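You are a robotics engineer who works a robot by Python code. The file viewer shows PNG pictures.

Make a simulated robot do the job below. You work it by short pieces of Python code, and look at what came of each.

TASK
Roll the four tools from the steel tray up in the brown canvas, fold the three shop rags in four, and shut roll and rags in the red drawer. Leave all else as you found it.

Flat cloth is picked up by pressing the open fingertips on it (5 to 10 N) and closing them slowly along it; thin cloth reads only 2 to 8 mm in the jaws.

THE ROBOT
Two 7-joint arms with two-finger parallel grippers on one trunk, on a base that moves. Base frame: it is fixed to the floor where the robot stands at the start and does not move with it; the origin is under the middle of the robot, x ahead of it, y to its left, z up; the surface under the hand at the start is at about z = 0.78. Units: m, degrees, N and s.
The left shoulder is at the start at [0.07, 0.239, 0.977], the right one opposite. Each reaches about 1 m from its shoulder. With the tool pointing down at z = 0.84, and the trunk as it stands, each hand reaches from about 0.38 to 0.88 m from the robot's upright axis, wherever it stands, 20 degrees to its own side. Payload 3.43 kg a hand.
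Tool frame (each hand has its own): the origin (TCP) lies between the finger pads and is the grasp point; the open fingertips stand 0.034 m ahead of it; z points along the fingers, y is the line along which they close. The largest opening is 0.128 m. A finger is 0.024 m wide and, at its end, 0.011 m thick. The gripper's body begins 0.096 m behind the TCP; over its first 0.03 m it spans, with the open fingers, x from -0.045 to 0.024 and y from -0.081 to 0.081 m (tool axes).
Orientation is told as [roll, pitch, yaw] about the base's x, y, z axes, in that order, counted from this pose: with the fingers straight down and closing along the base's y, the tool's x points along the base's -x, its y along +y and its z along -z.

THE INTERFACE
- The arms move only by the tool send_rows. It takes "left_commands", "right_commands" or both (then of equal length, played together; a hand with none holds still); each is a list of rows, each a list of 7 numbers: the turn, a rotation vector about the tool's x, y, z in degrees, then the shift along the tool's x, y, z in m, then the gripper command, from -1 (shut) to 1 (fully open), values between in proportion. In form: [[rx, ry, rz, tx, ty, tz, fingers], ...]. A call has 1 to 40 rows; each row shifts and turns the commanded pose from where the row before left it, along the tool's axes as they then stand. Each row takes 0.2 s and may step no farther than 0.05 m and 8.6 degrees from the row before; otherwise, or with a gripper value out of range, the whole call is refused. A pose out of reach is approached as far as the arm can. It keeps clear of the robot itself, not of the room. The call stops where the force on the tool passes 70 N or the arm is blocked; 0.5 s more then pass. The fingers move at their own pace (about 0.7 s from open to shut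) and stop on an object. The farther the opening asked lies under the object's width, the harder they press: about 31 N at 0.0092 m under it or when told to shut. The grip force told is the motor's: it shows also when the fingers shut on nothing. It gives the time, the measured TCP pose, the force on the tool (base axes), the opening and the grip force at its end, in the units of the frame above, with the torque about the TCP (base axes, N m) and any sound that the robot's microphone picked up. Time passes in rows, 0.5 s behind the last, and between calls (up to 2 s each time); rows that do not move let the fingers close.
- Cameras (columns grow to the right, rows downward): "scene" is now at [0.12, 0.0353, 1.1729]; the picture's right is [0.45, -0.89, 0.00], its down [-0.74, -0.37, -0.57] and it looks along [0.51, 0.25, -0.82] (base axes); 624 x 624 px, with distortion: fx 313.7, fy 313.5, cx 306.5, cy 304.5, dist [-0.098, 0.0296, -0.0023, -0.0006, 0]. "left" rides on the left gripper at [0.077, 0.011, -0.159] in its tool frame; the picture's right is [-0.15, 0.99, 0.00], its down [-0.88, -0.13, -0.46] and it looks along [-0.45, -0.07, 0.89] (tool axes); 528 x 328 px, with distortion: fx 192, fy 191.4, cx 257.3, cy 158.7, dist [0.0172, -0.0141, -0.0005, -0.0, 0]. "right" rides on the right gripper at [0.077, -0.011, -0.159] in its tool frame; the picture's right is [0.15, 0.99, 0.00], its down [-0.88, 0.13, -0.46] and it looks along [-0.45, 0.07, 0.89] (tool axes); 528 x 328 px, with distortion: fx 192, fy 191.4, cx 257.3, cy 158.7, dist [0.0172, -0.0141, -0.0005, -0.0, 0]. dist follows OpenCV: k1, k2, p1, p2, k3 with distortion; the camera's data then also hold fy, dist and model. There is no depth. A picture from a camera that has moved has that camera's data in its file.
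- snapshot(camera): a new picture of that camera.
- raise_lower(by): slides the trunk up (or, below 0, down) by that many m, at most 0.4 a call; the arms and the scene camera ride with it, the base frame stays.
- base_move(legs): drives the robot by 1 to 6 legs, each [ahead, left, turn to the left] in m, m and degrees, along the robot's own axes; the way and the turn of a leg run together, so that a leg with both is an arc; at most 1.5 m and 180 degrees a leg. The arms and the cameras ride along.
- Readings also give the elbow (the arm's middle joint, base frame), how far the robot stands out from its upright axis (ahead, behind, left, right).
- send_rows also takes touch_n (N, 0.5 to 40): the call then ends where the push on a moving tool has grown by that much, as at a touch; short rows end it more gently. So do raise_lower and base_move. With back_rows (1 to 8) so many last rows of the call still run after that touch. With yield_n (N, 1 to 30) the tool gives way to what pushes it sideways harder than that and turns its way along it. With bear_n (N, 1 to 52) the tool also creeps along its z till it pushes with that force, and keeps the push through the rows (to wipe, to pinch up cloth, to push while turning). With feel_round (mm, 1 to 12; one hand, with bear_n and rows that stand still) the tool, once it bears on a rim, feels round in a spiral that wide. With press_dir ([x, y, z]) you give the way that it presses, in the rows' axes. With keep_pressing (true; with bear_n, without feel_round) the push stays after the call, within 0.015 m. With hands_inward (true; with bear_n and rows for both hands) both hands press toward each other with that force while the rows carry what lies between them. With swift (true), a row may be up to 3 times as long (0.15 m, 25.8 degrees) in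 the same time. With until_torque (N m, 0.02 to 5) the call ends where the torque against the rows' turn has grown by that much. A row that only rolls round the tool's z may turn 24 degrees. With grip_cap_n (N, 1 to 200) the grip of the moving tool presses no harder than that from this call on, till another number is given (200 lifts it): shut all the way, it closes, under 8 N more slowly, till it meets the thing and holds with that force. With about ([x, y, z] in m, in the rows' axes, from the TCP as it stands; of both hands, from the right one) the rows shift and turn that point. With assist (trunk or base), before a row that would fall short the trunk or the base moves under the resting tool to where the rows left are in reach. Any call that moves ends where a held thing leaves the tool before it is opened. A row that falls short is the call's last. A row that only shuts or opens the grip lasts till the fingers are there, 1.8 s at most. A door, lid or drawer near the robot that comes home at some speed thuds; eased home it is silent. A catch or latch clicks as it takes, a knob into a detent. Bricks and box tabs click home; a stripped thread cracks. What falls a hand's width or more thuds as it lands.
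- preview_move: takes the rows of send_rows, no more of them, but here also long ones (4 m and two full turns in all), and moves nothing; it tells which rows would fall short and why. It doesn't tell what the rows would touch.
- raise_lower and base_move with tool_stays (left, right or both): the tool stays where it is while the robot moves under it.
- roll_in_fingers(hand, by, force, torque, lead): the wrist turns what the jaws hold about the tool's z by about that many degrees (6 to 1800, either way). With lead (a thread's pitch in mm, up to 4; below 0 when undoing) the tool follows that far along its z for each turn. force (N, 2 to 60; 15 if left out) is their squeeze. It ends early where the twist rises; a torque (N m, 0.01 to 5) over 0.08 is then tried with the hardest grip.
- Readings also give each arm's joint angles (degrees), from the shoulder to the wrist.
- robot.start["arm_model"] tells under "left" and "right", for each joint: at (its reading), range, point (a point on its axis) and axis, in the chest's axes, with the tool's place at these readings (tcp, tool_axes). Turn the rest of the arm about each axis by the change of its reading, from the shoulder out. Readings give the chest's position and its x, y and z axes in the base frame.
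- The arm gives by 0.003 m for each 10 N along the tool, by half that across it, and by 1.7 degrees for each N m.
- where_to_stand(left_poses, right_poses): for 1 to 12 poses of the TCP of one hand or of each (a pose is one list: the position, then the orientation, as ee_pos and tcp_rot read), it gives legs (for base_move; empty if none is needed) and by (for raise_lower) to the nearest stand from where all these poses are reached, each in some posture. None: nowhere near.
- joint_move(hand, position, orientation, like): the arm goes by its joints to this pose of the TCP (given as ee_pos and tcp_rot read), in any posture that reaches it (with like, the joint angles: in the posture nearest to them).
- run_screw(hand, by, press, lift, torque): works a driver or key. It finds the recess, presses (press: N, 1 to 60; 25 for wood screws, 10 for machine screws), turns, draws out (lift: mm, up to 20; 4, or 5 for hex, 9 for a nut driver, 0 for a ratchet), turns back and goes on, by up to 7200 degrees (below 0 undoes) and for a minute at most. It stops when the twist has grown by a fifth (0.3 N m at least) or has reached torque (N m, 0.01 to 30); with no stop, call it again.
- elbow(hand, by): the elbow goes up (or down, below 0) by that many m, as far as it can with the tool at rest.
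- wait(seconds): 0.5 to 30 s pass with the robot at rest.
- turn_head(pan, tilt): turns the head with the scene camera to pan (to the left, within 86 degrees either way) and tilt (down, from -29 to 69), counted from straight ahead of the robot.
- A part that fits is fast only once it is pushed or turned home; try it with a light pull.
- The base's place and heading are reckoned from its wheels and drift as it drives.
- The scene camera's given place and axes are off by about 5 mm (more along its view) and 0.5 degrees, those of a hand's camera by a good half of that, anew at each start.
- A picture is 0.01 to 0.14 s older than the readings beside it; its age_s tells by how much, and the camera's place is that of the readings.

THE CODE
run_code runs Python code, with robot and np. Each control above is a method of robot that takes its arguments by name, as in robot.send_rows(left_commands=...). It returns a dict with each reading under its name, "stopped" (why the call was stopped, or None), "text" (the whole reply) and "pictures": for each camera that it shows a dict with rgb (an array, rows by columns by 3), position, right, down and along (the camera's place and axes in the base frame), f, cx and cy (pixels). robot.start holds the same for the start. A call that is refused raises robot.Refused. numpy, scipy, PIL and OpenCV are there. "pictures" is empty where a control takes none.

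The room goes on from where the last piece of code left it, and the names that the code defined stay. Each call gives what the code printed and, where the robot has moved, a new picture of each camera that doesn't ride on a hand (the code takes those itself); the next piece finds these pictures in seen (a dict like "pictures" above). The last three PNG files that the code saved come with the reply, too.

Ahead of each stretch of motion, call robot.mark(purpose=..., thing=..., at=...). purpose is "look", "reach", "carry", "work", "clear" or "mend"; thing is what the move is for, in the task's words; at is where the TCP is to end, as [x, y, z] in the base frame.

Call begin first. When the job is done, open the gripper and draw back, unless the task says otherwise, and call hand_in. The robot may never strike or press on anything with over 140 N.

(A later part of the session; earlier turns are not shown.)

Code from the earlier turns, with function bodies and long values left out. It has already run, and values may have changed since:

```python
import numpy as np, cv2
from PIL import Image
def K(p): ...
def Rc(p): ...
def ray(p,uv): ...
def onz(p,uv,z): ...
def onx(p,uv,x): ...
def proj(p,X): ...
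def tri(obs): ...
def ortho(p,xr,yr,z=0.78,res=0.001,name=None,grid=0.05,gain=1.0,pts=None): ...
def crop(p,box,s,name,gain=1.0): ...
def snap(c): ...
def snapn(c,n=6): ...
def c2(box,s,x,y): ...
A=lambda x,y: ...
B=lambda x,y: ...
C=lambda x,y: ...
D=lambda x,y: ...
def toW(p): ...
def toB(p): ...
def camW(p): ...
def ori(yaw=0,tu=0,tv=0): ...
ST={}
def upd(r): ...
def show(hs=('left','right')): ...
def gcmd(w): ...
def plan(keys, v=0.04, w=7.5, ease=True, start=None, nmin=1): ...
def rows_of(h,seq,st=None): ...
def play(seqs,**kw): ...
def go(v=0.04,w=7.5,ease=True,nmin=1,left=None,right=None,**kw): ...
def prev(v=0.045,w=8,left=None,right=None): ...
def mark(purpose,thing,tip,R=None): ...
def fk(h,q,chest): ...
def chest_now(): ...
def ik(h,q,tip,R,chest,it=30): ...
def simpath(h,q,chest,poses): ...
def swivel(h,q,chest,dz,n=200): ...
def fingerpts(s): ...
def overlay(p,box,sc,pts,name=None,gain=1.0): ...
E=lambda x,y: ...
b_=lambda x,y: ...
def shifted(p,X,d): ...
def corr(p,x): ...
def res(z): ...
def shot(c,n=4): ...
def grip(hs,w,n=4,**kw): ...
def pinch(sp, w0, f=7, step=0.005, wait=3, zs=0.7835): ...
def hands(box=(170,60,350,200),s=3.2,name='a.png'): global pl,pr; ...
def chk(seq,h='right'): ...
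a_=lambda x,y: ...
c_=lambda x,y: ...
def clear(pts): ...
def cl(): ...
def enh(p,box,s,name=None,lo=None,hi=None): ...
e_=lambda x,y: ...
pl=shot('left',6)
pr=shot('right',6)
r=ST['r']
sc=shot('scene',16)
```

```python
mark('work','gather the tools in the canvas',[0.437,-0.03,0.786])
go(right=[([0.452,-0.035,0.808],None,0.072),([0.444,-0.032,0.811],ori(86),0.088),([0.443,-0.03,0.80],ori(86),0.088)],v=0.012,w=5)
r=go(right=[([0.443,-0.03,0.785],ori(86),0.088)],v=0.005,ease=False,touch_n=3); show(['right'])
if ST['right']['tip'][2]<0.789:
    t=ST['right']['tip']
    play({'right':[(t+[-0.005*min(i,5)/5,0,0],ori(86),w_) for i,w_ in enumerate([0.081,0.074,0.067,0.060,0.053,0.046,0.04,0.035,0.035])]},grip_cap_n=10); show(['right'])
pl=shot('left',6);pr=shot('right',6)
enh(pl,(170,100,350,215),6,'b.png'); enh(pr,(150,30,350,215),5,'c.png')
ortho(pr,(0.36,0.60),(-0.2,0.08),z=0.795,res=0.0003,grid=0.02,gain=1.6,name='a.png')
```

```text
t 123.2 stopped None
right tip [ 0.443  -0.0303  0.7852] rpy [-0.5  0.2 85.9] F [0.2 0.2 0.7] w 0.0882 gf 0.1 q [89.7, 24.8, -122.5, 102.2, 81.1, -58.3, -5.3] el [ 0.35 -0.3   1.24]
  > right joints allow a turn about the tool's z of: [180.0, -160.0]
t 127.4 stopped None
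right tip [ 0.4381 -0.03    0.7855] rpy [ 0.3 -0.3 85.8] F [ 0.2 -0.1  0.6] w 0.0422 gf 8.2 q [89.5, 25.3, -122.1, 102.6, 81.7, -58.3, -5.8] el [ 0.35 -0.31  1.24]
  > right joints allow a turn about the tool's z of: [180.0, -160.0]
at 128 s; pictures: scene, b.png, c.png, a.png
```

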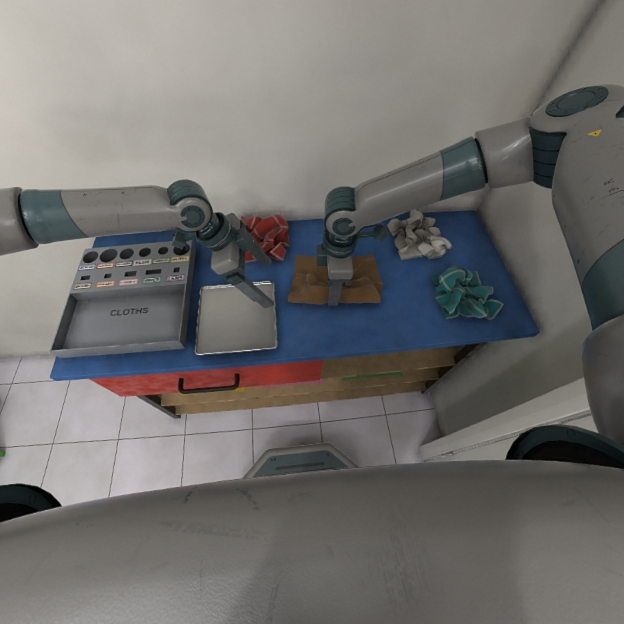

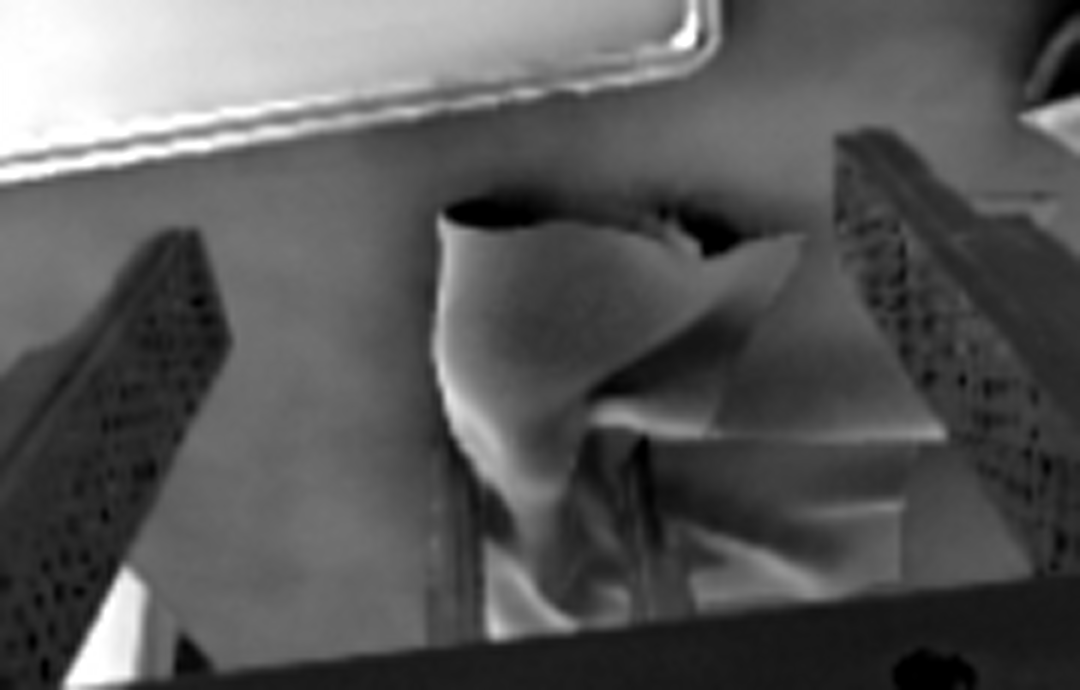

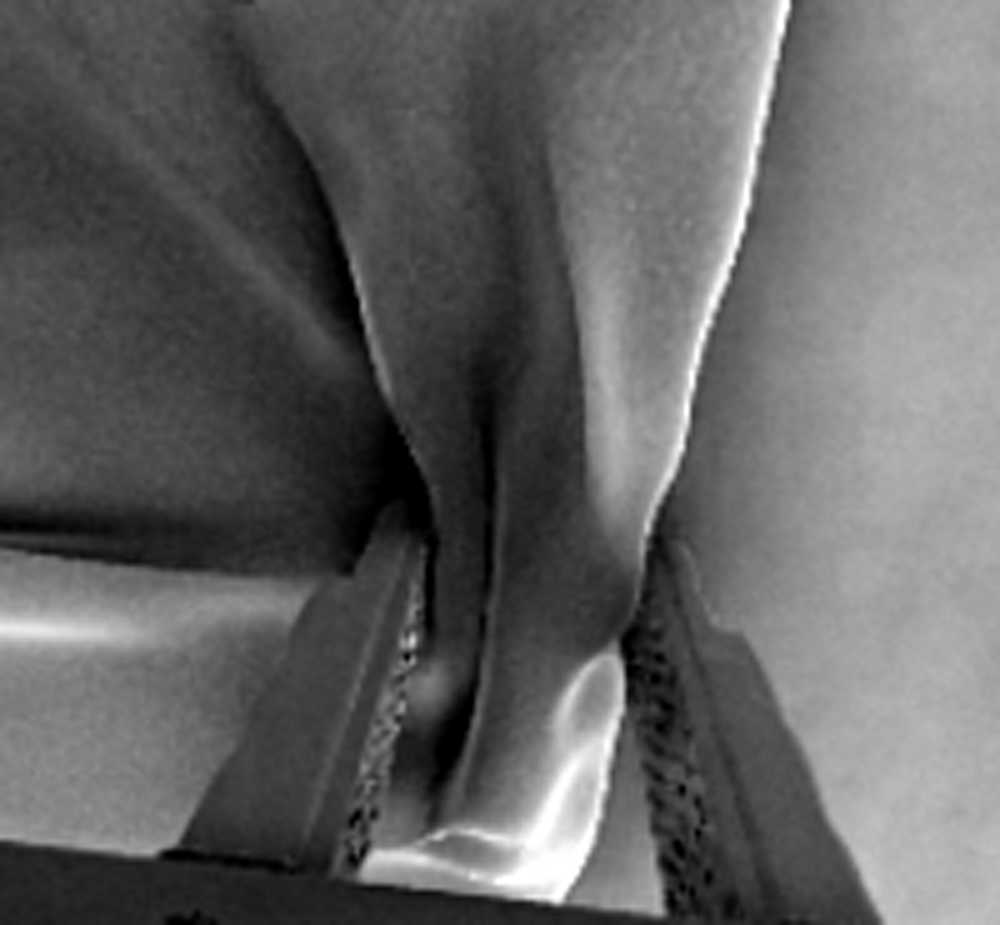

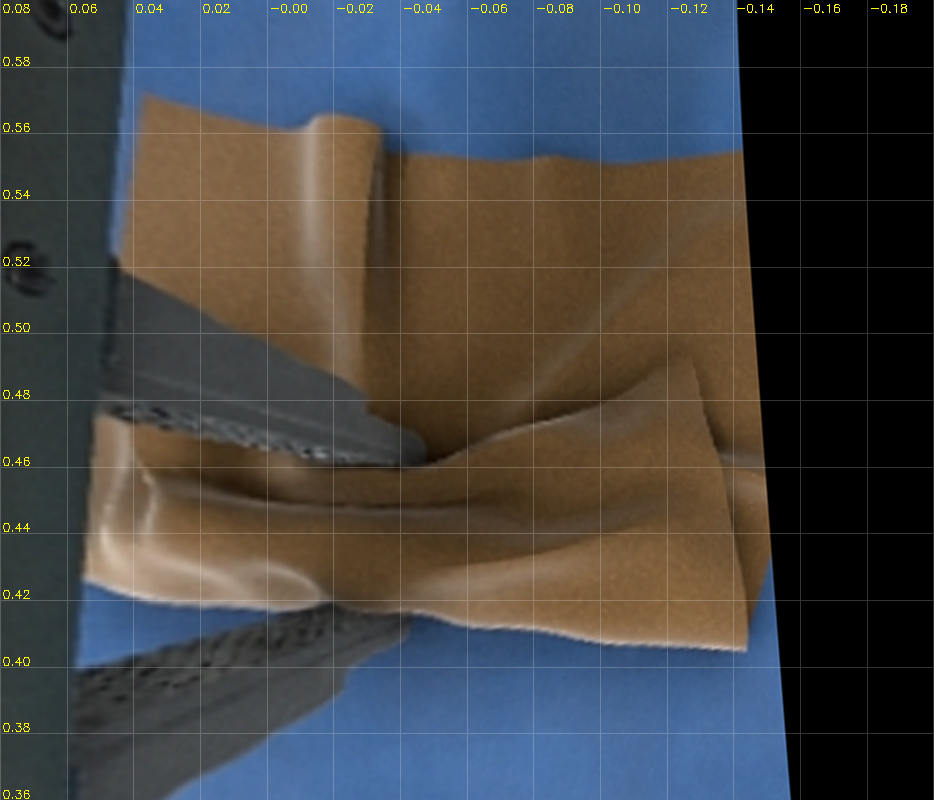

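```python
sc=shot('scene',4); ortho(sc,(0.36,0.66),(-0.22,0.14),z=0.781,res=0.0004,grid=0.02,gain=1.4,name='c.png')
mark('reach','far corners of the canvas',[0.56,-0.16,0.79])
t=ST['right']['tip']
k=dict(right=[(t+[0,0,0.001],None,0.056),(t+[0.002,-0.003,0.04],ori(88),0.056),([0.51,-0.13,0.84],ori(110),0.056),([0.552,-0.155,0.815],ori(120),0.056)],
       left=[([0.452,0.125,0.842],None,0.10),([0.47,0.115,0.85],ori(-95,0,-20),0.085),([0.53,0.06,0.855],ori(-112,0,-5),0.06),([0.562,0.035,0.835],ori(-120),0.052)])
s=plan(k,v=0.028,w=7); c,e=chk(s['right']); c2_,e2=chk(s['left'],'left')
if c>0.02 and e2<0.002: play(s,grip_cap_n=200); show(); cl()
pl=shot('left');pr=shot('right')
a=ortho(pl,(0.40,0.64),(-0.08,0.12),z=0.781,res=0.0004,grid=0.02,gain=1.5); b=ortho(pr,(0.40,0.64),(-0.23,-0.02),z=0.781,res=0.0004,grid=0.02,gain=1.4)
Image.fromarray(np.hstack([a,b])).save('a.png')
sc=shot('scene'); crop(sc,(275,225,405,320),8,'b.png',1.5)
```

```text
right clear 0.091 err 0.000 [  91.   33. -120.   83.   95.  -61.  -71.]
left clear 0.098 err 0.000 [  84.    1. -106.   62.   92.  -73.  -59.]
t 132.9 stopped None
left tip [0.5621 0.0338 0.8357] rpy [  -0.1   -0.1 -120.1] F [-0.3  0.3  0. ] w 0.0524 gf 0.1 q [83.9, 0.8, -105.3, 62.6, 91.5, -73.4, -58.1] el [0.38 0.31 1.2 ]
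right tip [ 0.5522 -0.1561  0.8143] rpy [ -0.1  -0.2 119.9] F [-0.1  0.2  0.6] w 0.0559 gf 0.1 q [91.1, 33.1, -119.9, 83.6, 94.5, -60.8, -70.5] el [ 0.33 -0.36  1.25]
  > left joints allow a turn about the tool's z of: [110.0, -230.0]
  > right joints allow a turn about the tool's z of: [250.0, -100.0]
clear now 0.093 stands out [0.75, 0.3, 0.3, 0.54] chest [-0.1113  0.0866  1.2579]
at 133 s; pictures: scene, c.png, a.png, b.png
```

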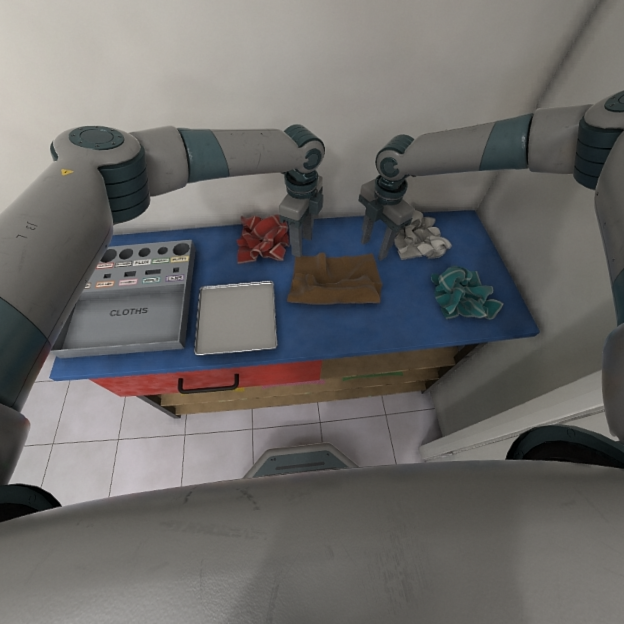

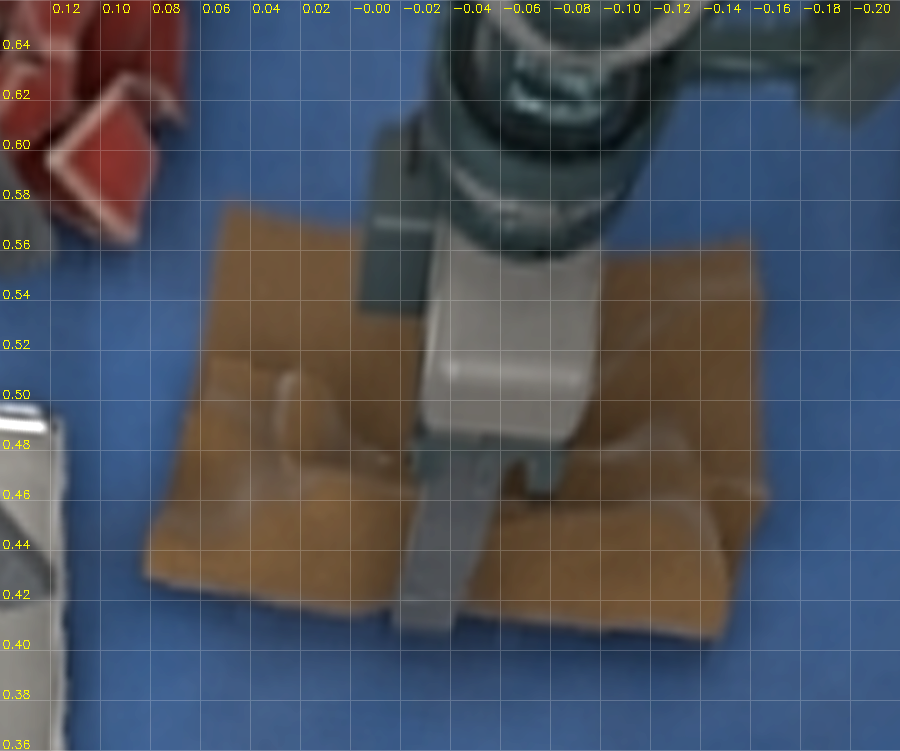

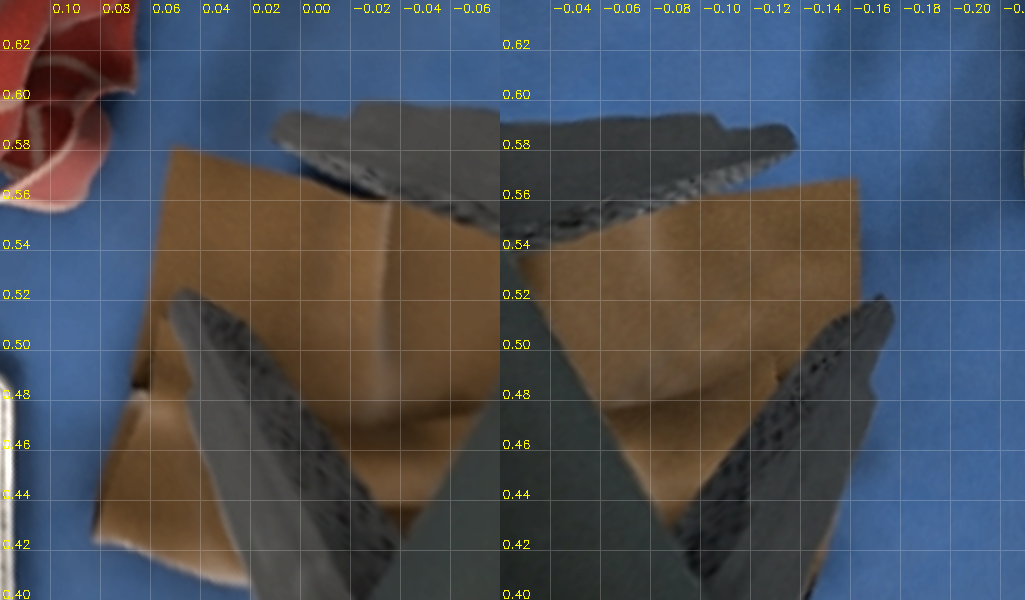

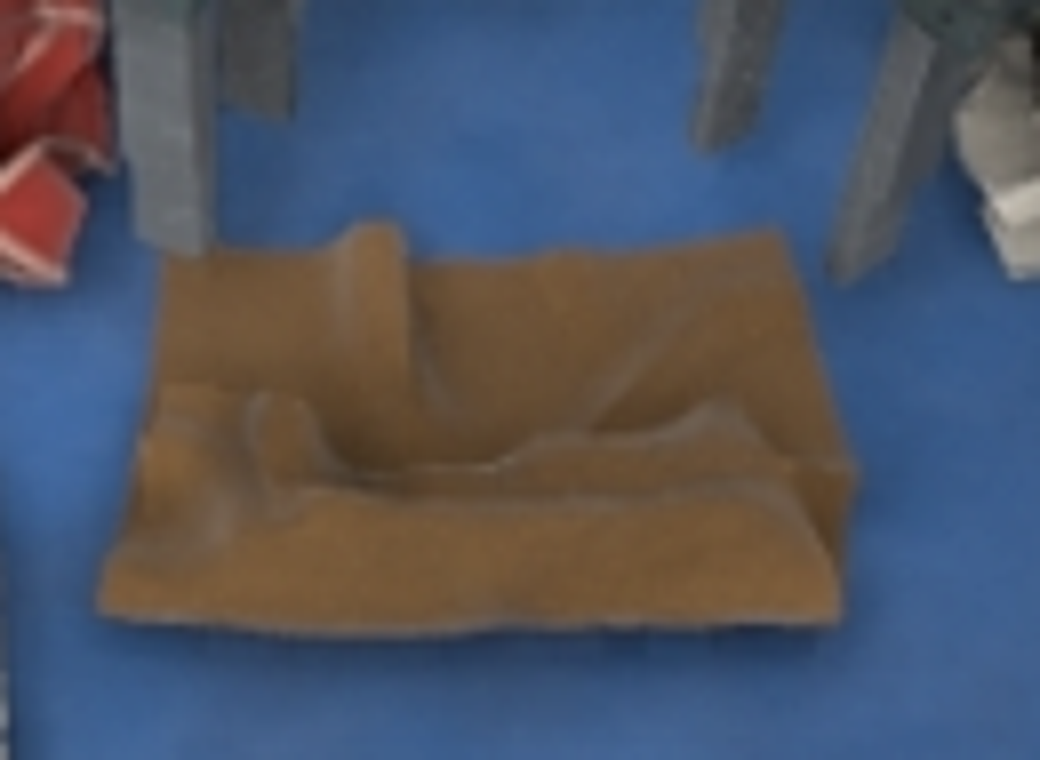

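```python
mark('work','far corners of the canvas',[0.557,-0.154,0.781])
go(left=[([0.5705,0.043,0.80],ori(-131),0.05)],right=[([0.557,-0.154,0.80],ori(131),0.05)],v=0.02,w=6)
pinch({'left':((0.5705,0.043),ori(-131),0),'right':((0.557,-0.154),ori(131),0)},0.05,f=7,step=0.007,wait=2)
hands((150,60,370,220),2.8)
```

```text
t 148.8 stopped None
left tip [0.5691 0.044  0.781 ] rpy [  -0.4    0.  -130.8] F [-2.4  2.5  7.1] w 0.0019 gf 30.4 q [79.2, -0.8, -107.0, 55.5, 90.4, -70.3, -73.3] el [0.37 0.29 1.17]
right tip [ 0.5559 -0.155   0.7809] rpy [  0.5  -0.4 131. ] F [-2.3 -3.2  7.2] w 0.0023 gf 10.6 q [87.3, 31.1, -119.6, 78.8, 94.3, -59.5, -83.6] el [ 0.33 -0.35  1.22]
  > left joints allow a turn about the tool's z of: [90.0, -240.0]
  > right joints allow a turn about the tool's z of: [260.0, -80.0]
at 149 s; pictures: scene, a.png
```

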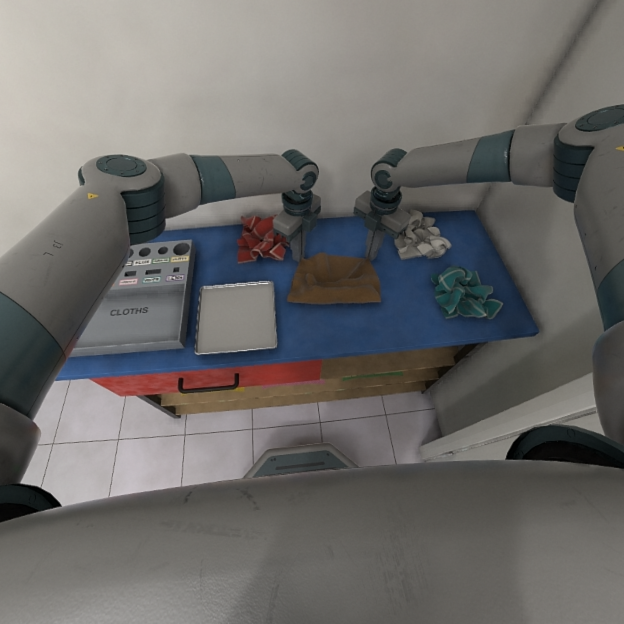

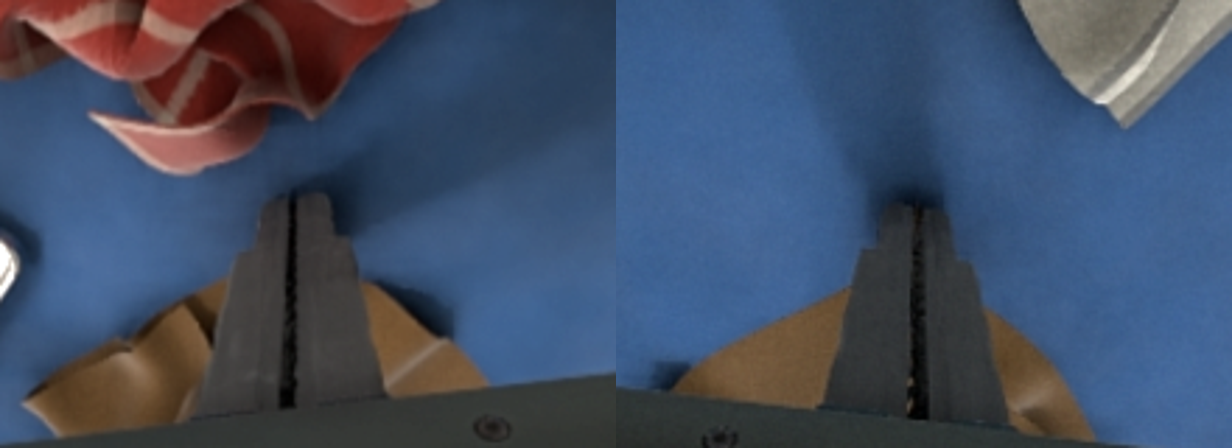

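```python
mark('work','canvas round the tools',[0.597,-0.156,0.815])
k=dict(left=[([0.572,0.047,0.797],ori(-125),0),([0.59,0.06,0.812],ori(-105,8),0),([0.602,0.062,0.818],ori(-95,12),0)],
       right=[([0.56,-0.155,0.797],ori(125),0),([0.58,-0.155,0.812],ori(105,8),0),([0.594,-0.155,0.818],ori(95,12),0)])
s=plan(k,v=0.014,w=7); c,e=chk(s['right']); c2_,e2=chk(s['left'],'left')
if c>0.02 and e2<0.002: play(s); show(); cl()
hands((150,60,370,220),2.8)
sc=shot('scene',8); crop(sc,(275,225,405,320),8,'b.png',1.5)
```

```text
right clear 0.092 err 0.000 [  91.   33. -121.   86.   82.  -53.  -37.]
left clear 0.088 err 0.000 [  84.    4. -109.   68.   80.  -64.  -26.]
t 150.9 stopped None
left tip [0.6031 0.0614 0.8158] rpy [ 12.2   0.7 -95.1] F [-0.4 -0.7 -0.3] w 0.0019 gf 30.1 q [83.8, 4.8, -109.2, 69.1, 78.8, -64.1, -25.5] el [0.38 0.34 1.2 ]
right tip [ 0.5946 -0.1549  0.816 ] rpy [-12.5   0.9  95. ] F [-0.7  0.6 -0.1] w 0.0023 gf 9.2 q [91.4, 34.0, -121.0, 87.1, 80.4, -52.5, -35.8] el [ 0.33 -0.37  1.25]
  > left joints allow a turn about the tool's z of: [140.0, -200.0]
  > right joints allow a turn about the tool's z of: [210.0, -130.0]
clear now 0.089 stands out [0.76, 0.3, 0.32, 0.54] chest [-0.1113  0.0866  1.2582]
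at 151 s; pictures: scene, a.png, b.png
```

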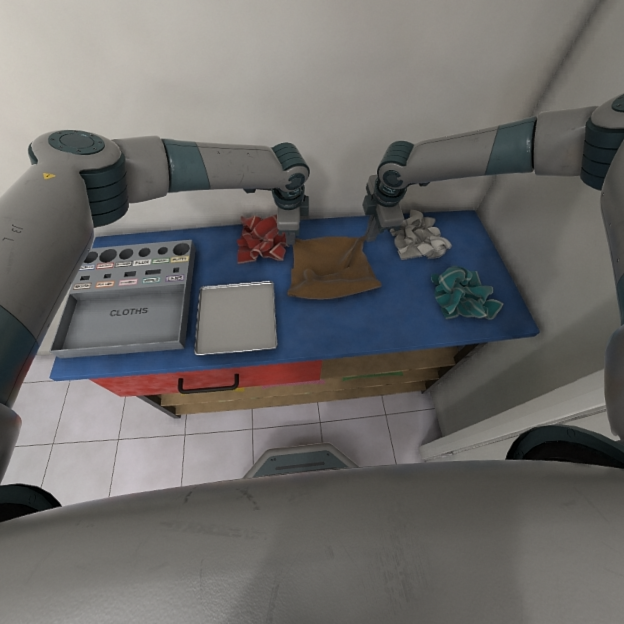

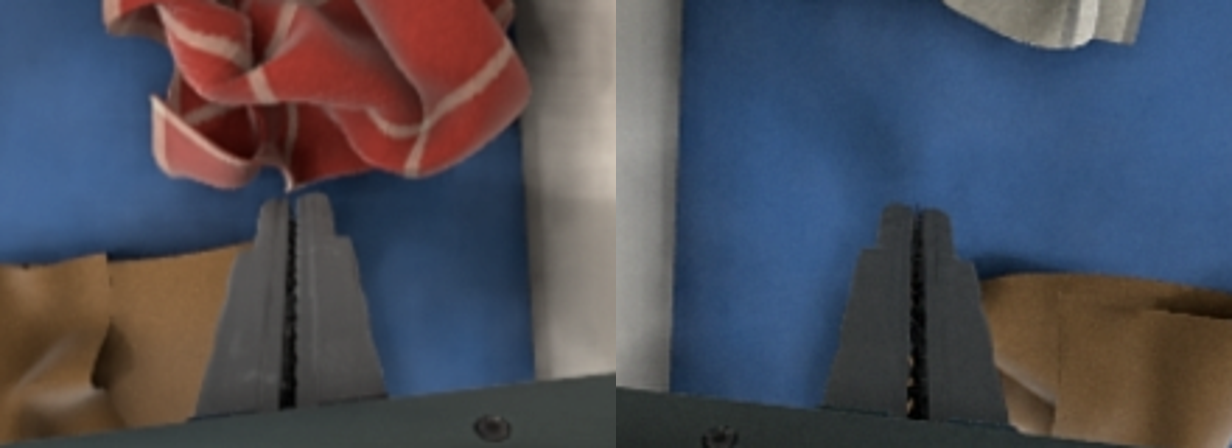

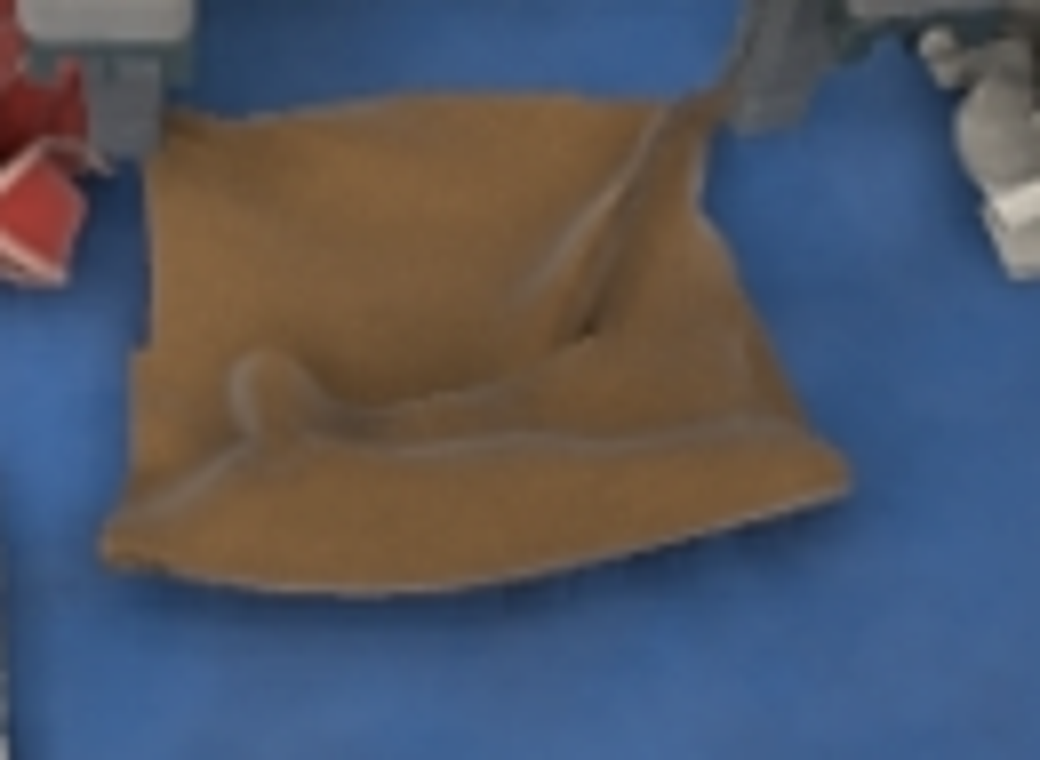

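```python
mark('work','canvas round the tools',[0.405,-0.155,0.79])
arc=[(0.585,0.838),(0.547,0.877),(0.492,0.894),(0.442,0.884),(0.405,0.856),(0.392,0.824)]
tus=[10,8,5,3,2,2]
k=dict(left=[([a,0.063,z],ori(-90,tu),0) for (a,z),tu in zip(arc,tus)],right=[([a+0.004,-0.156,z],ori(90,tu),0) for (a,z),tu in zip(arc,tus)])
s=plan(k,v=0.022,w=7); c,e=chk(s['right']); c2_,e2=chk(s['left'],'left')
if c>0.02 and e2<0.002: play(s); show(); cl()
hands((130,60,390,220),2.4)
sc=shot('scene',8); crop(sc,(275,235,405,330),8,'b.png',1.5)
```

```text
right clear 0.026 err 0.000 [  93.   45. -123.  117.   75.  -62.  -13.]
left clear 0.117 err 0.000 [  85.   11. -110.  104.   78.  -71.    6.]
t 154.2 stopped None
left tip [0.392  0.0628 0.8232] rpy [  2.3   0.1 -90. ] F [ 0.4 -0.9 -0.1] w 0.0019 gf 30.2 q [85.3, 10.8, -110.4, 104.2, 77.1, -71.0, 6.4] el [0.37 0.38 1.21]
right tip [ 0.3963 -0.1547  0.8243] rpy [-1.8 -0.1 89.9] F [0.3 0.6 0.5] w 0.0023 gf 10.3 q [94.5, 44.3, -124.3, 117.7, 75.2, -60.6, -12.8] el [ 0.28 -0.43  1.27]
  > left joints allow a turn about the tool's z of: [180.0, -170.0]
  > right joints allow a turn about the tool's z of: [190.0, -160.0]
clear now 0.028 stands out [0.58, 0.3, 0.36, 0.6] chest [-0.1119  0.0865  1.2583]
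at 154 s; pictures: scene, a.png, b.png
```

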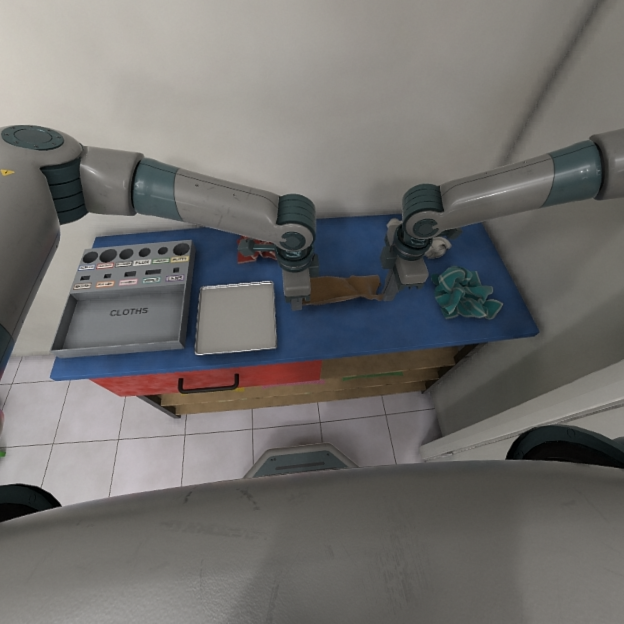

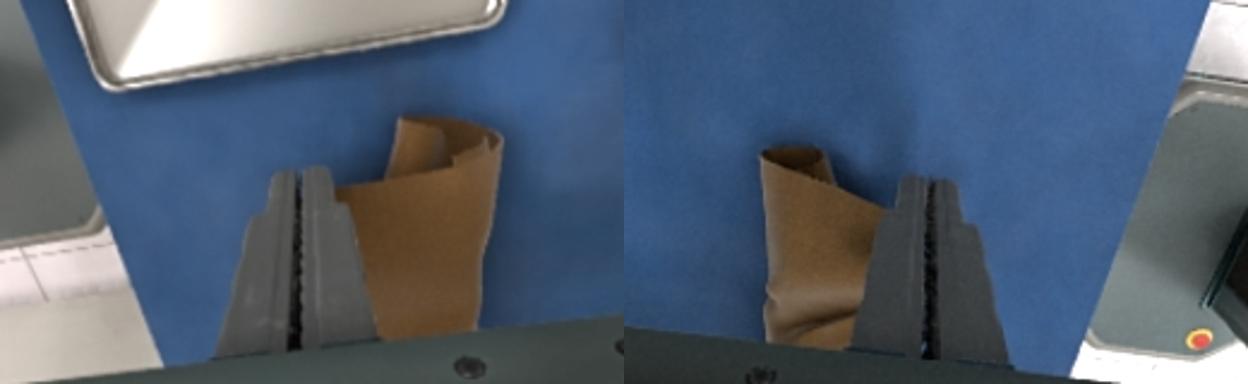

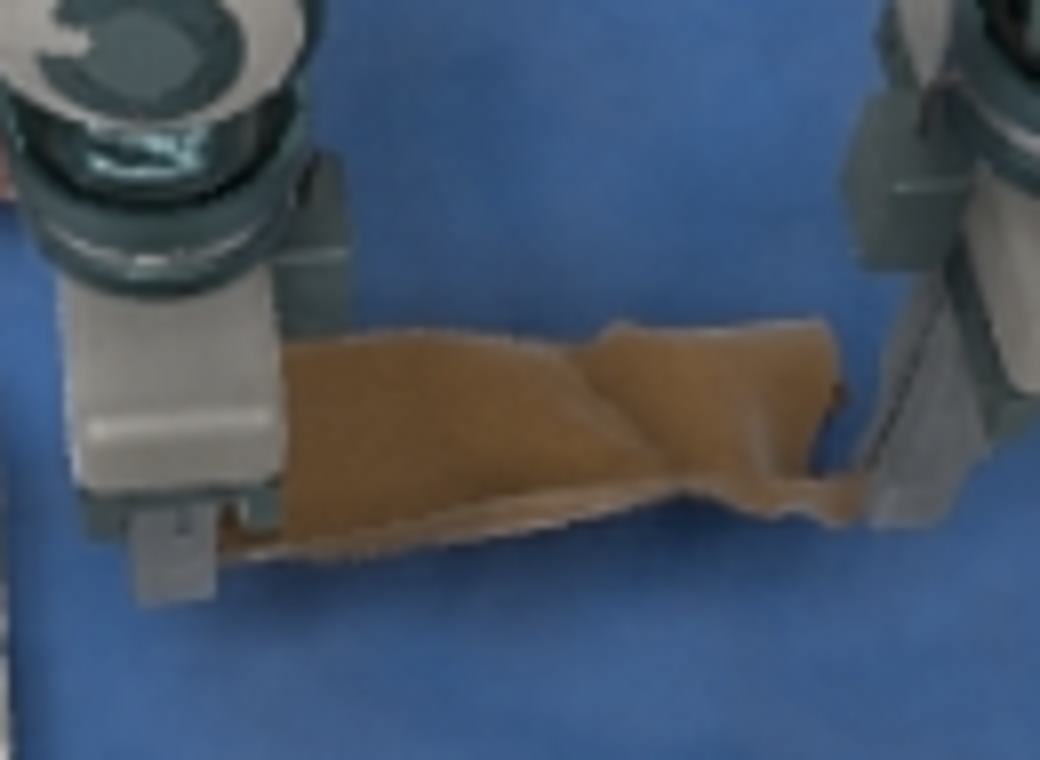

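```python
k=dict(left=[([0.393,0.064,0.803],ori(-85,2),0),([0.397,0.064,0.787],ori(-80,2),0)],right=[([0.398,-0.157,0.803],ori(85,2),0),([0.402,-0.157,0.787],ori(80,2),0)])
go(v=0.013,w=7,**k); show(); cl()
hands((130,60,390,220),2.4)
sc=shot('scene',8); crop(sc,(275,235,405,330),8,'b.png',1.5)
```

```text
t 155.7 stopped None
left tip [0.3965 0.0638 0.7871] rpy [  1.7  -0.3 -80. ] F [ 0.2 -1.4  0. ] w 0.0019 gf 29.7 q [81.2, 10.6, -110.8, 100.4, 74.6, -69.9, 14.0] el [0.37 0.38 1.18]
right tip [ 0.4021 -0.157   0.7871] rpy [-1.9 -0.4 80. ] F [-0.2  1.6  0.8] w 0.0023 gf 9.9 q [90.0, 43.3, -124.3, 113.9, 72.1, -58.4, -3.4] el [ 0.29 -0.42  1.24]
  > left joints allow a turn about the tool's z of: [190.0, -190.0]
  > right joints allow a turn about the tool's z of: [180.0, -170.0]
clear now 0.034 stands out [0.58, 0.3, 0.35, 0.6] chest [-0.112   0.0866  1.2589]
at 156 s; pictures: scene, a.png, b.png
```

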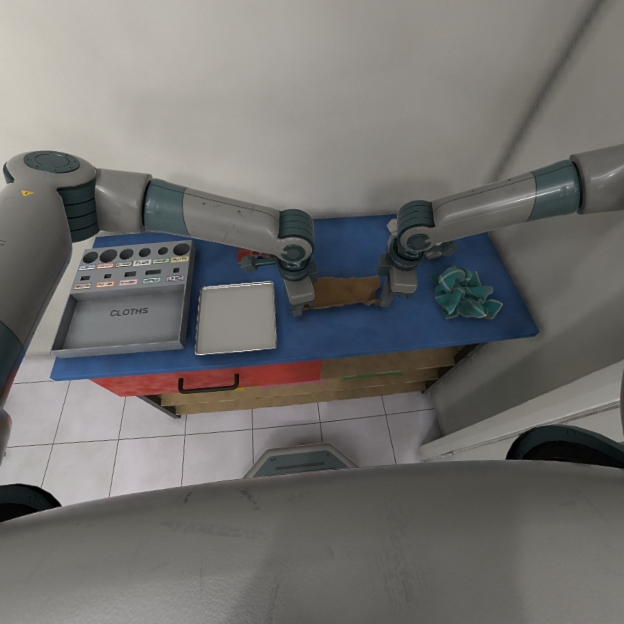

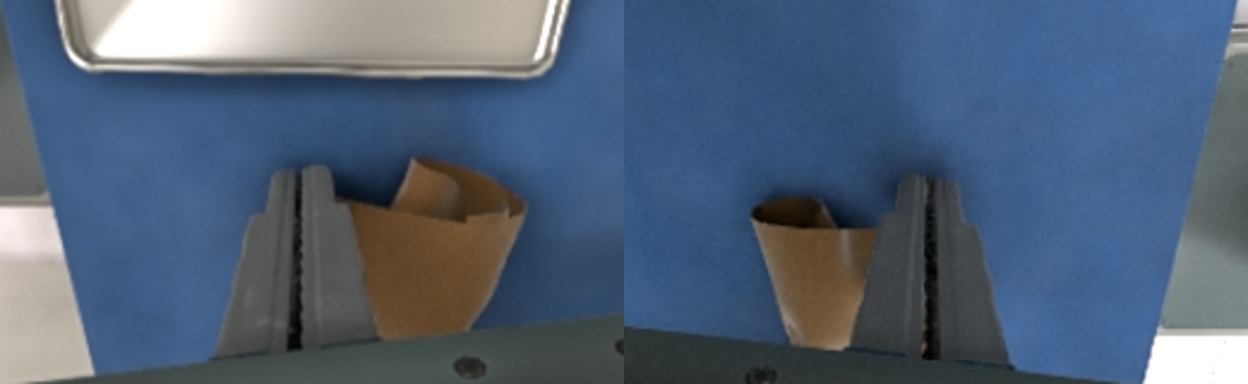

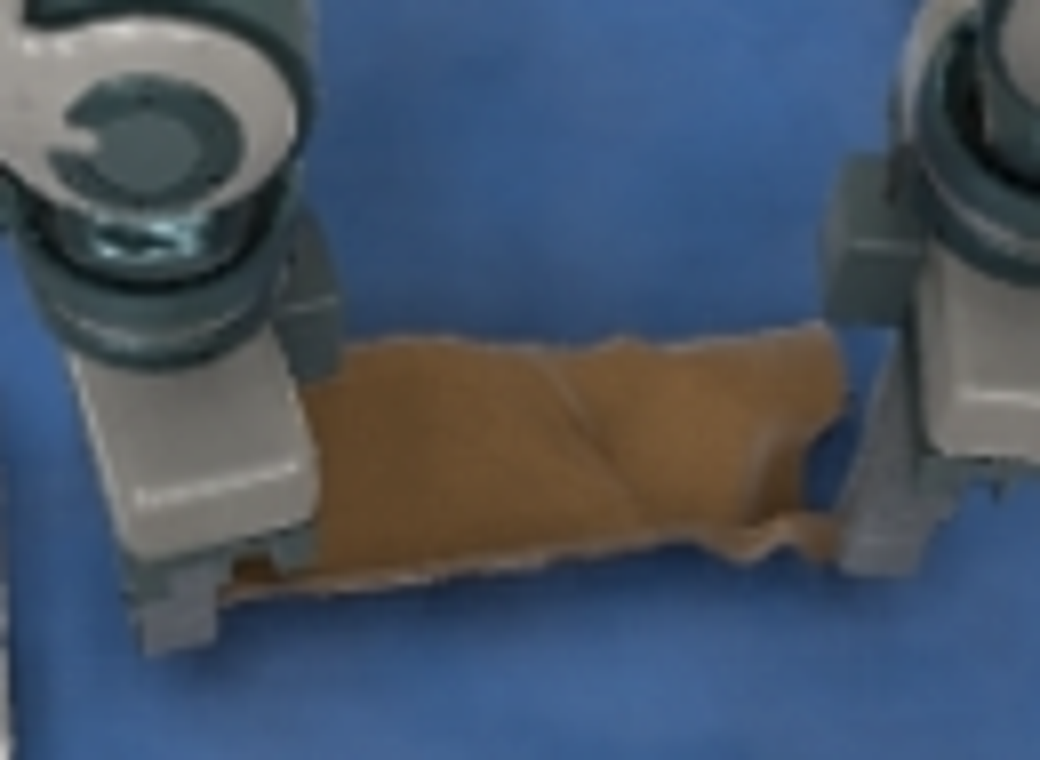

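```python
HD=np.array([0.2515,0.292,0.696])
Rh=ori(-90,25)
mark('reach','red drawer handle',HD+0.012*Rh[:,2],Rh)
k=dict(left=[([0.397,0.066,0.788],None,0.028),([0.395,0.09,0.83],ori(-82,3),0.035),([0.30,0.22,0.85],ori(-88,15),0.035),([0.225,0.285,0.80],ori(-90,24),0.035),(HD-0.055*Rh[:,2],Rh,0.032)],
       right=[([0.402,-0.159,0.788],None,0.028),([0.415,-0.165,0.825],ori(82),0.035),([0.45,-0.12,0.88],ori(88),0.06),([0.46,-0.07,0.89],ori(90),0.08),([0.46,-0.06,0.89],ori(90),0.09)])
s=plan(k,v=0.035,w=7); c,e=chk(s['right']); c2_,e2=chk(s['left'],'left')
prev(left=k['left']+[(HD+0.012*Rh[:,2],Rh,None),(HD+[-0.12,0,-0.012],ori(-90,12),None),(HD+[-0.25,0,-0.012],ori(-90,0),None)])
if c>0.02 and e2<0.002: play(s); show(); cl()
pl=shot('left');pr=shot('right'); sc=shot('scene',8)
crop(pl,(100,20,420,230),3.5,'a.png',1.4)
ortho(pr,(0.36,0.56),(-0.2,0.1),z=0.795,res=0.0003,grid=0.02,gain=1.6,name='b.png')
crop(sc,(275,235,405,330),8,'c.png',1.5)
```

```text
right clear 0.030 err 0.000 [  97.   31. -116.  105.   90.  -67.  -17.]
left clear 0.271 err 0.082 [  69.   36. -138.  143.    8.  -89.   37.]
17 rows: left hand would fall short: row 7, 8, 16, 17 (row 7: joint 4 at its end (1 is at the shoulder); short by 0.032 m and 3.0 degrees; another posture of the arm reaches the last pose; with assist the robot looks for a place from which the rows are in reach)
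at 156 s; pictures: scene, a.png, b.png, c.png
```

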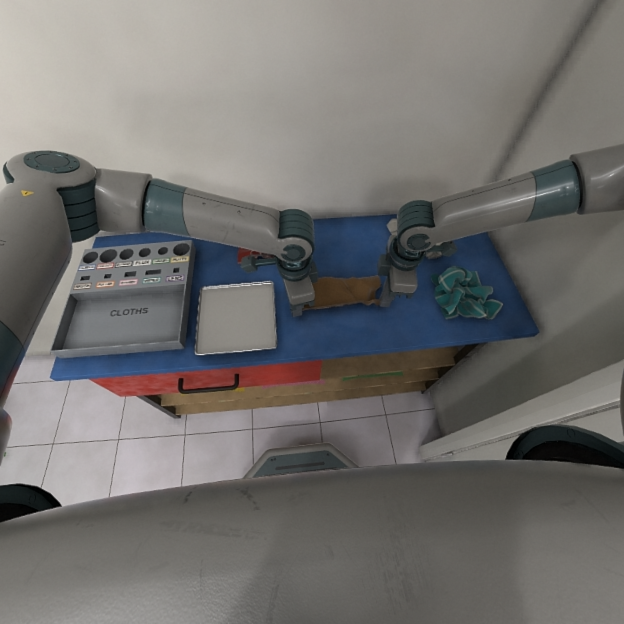

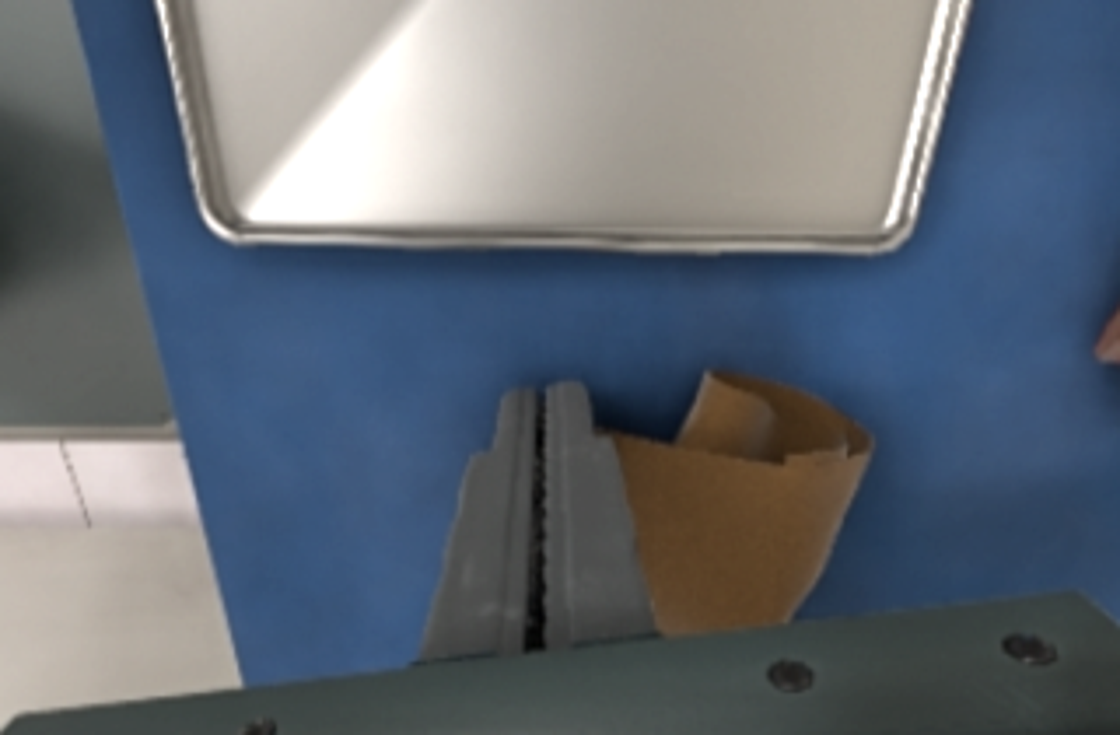

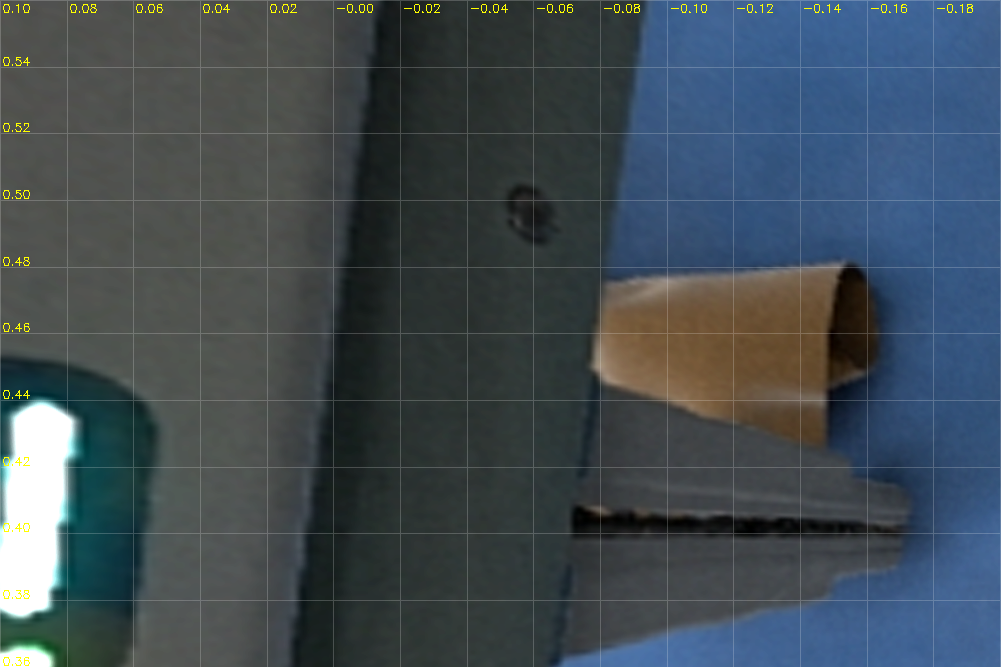

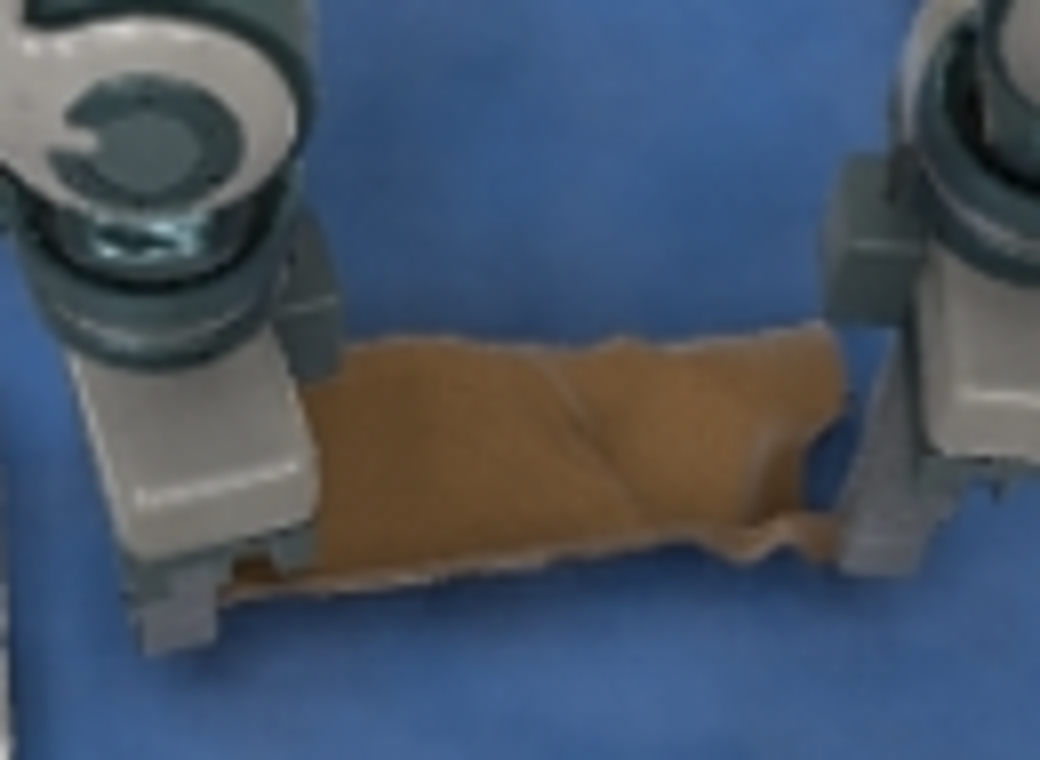

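```python
mark('clear','canvas roll',[0.40,0.13,0.85])
k=dict(left=[([0.397,0.066,0.788],None,0.028),([0.398,0.088,0.825],ori(-82,2),0.035),([0.40,0.12,0.845],ori(-88,0,-8),0.05),([0.40,0.135,0.85],ori(-90,0,-12),0.06)],
       right=[([0.402,-0.159,0.788],None,0.028),([0.413,-0.165,0.825],ori(82),0.035),([0.445,-0.12,0.865],ori(88),0.07),([0.452,-0.065,0.865],ori(90),0.095)])
s=plan(k,v=0.028,w=7); c,e=chk(s['right']); c2_,e2=chk(s['left'],'left')
if c>0.02 and e2<0.002: play(s); show(); cl()
pl=shot('left');pr=shot('right'); sc=shot('scene',8)
crop(pl,(200,110,360,215),7,'a.png',1.6)
ortho(pr,(0.36,0.56),(-0.2,0.1),z=0.795,res=0.0003,grid=0.02,gain=1.6,name='b.png')
crop(sc,(275,235,405,330),8,'c.png',1.5)
```

```text
right clear 0.029 err 0.000 [  95.   31. -118.  106.   88.  -65.  -16.]
left clear 0.259 err 0.000 [  85.   29. -107.  112.   79.  -62.   -6.]
t 158.5 stopped None
left tip [0.4001 0.1362 0.8496] rpy [  0.3 -11.9 -90. ] F [-0.4 -0.6 -0.2] w 0.0585 gf 0.1 q [85.7, 28.8, -107.7, 112.7, 79.0, -61.5, -4.4] el [0.34 0.51 1.22]
right tip [ 0.4524 -0.0642  0.8643] rpy [-0.4  0.3 89.9] F [ 0.1 -0.1  0.3] w 0.095 gf 0.1 q [97.0, 30.9, -119.6, 106.8, 87.6, -63.6, -14.5] el [ 0.34 -0.35  1.29]
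  > left joints allow a turn about the tool's z of: [170.0, -180.0]
  > right joints allow a turn about the tool's z of: [190.0, -150.0]
clear now 0.104 stands out [0.63, 0.3, 0.49, 0.52] chest [-0.1119  0.0878  1.2574]
at 159 s; pictures: scene, a.png, b.png, c.png
```

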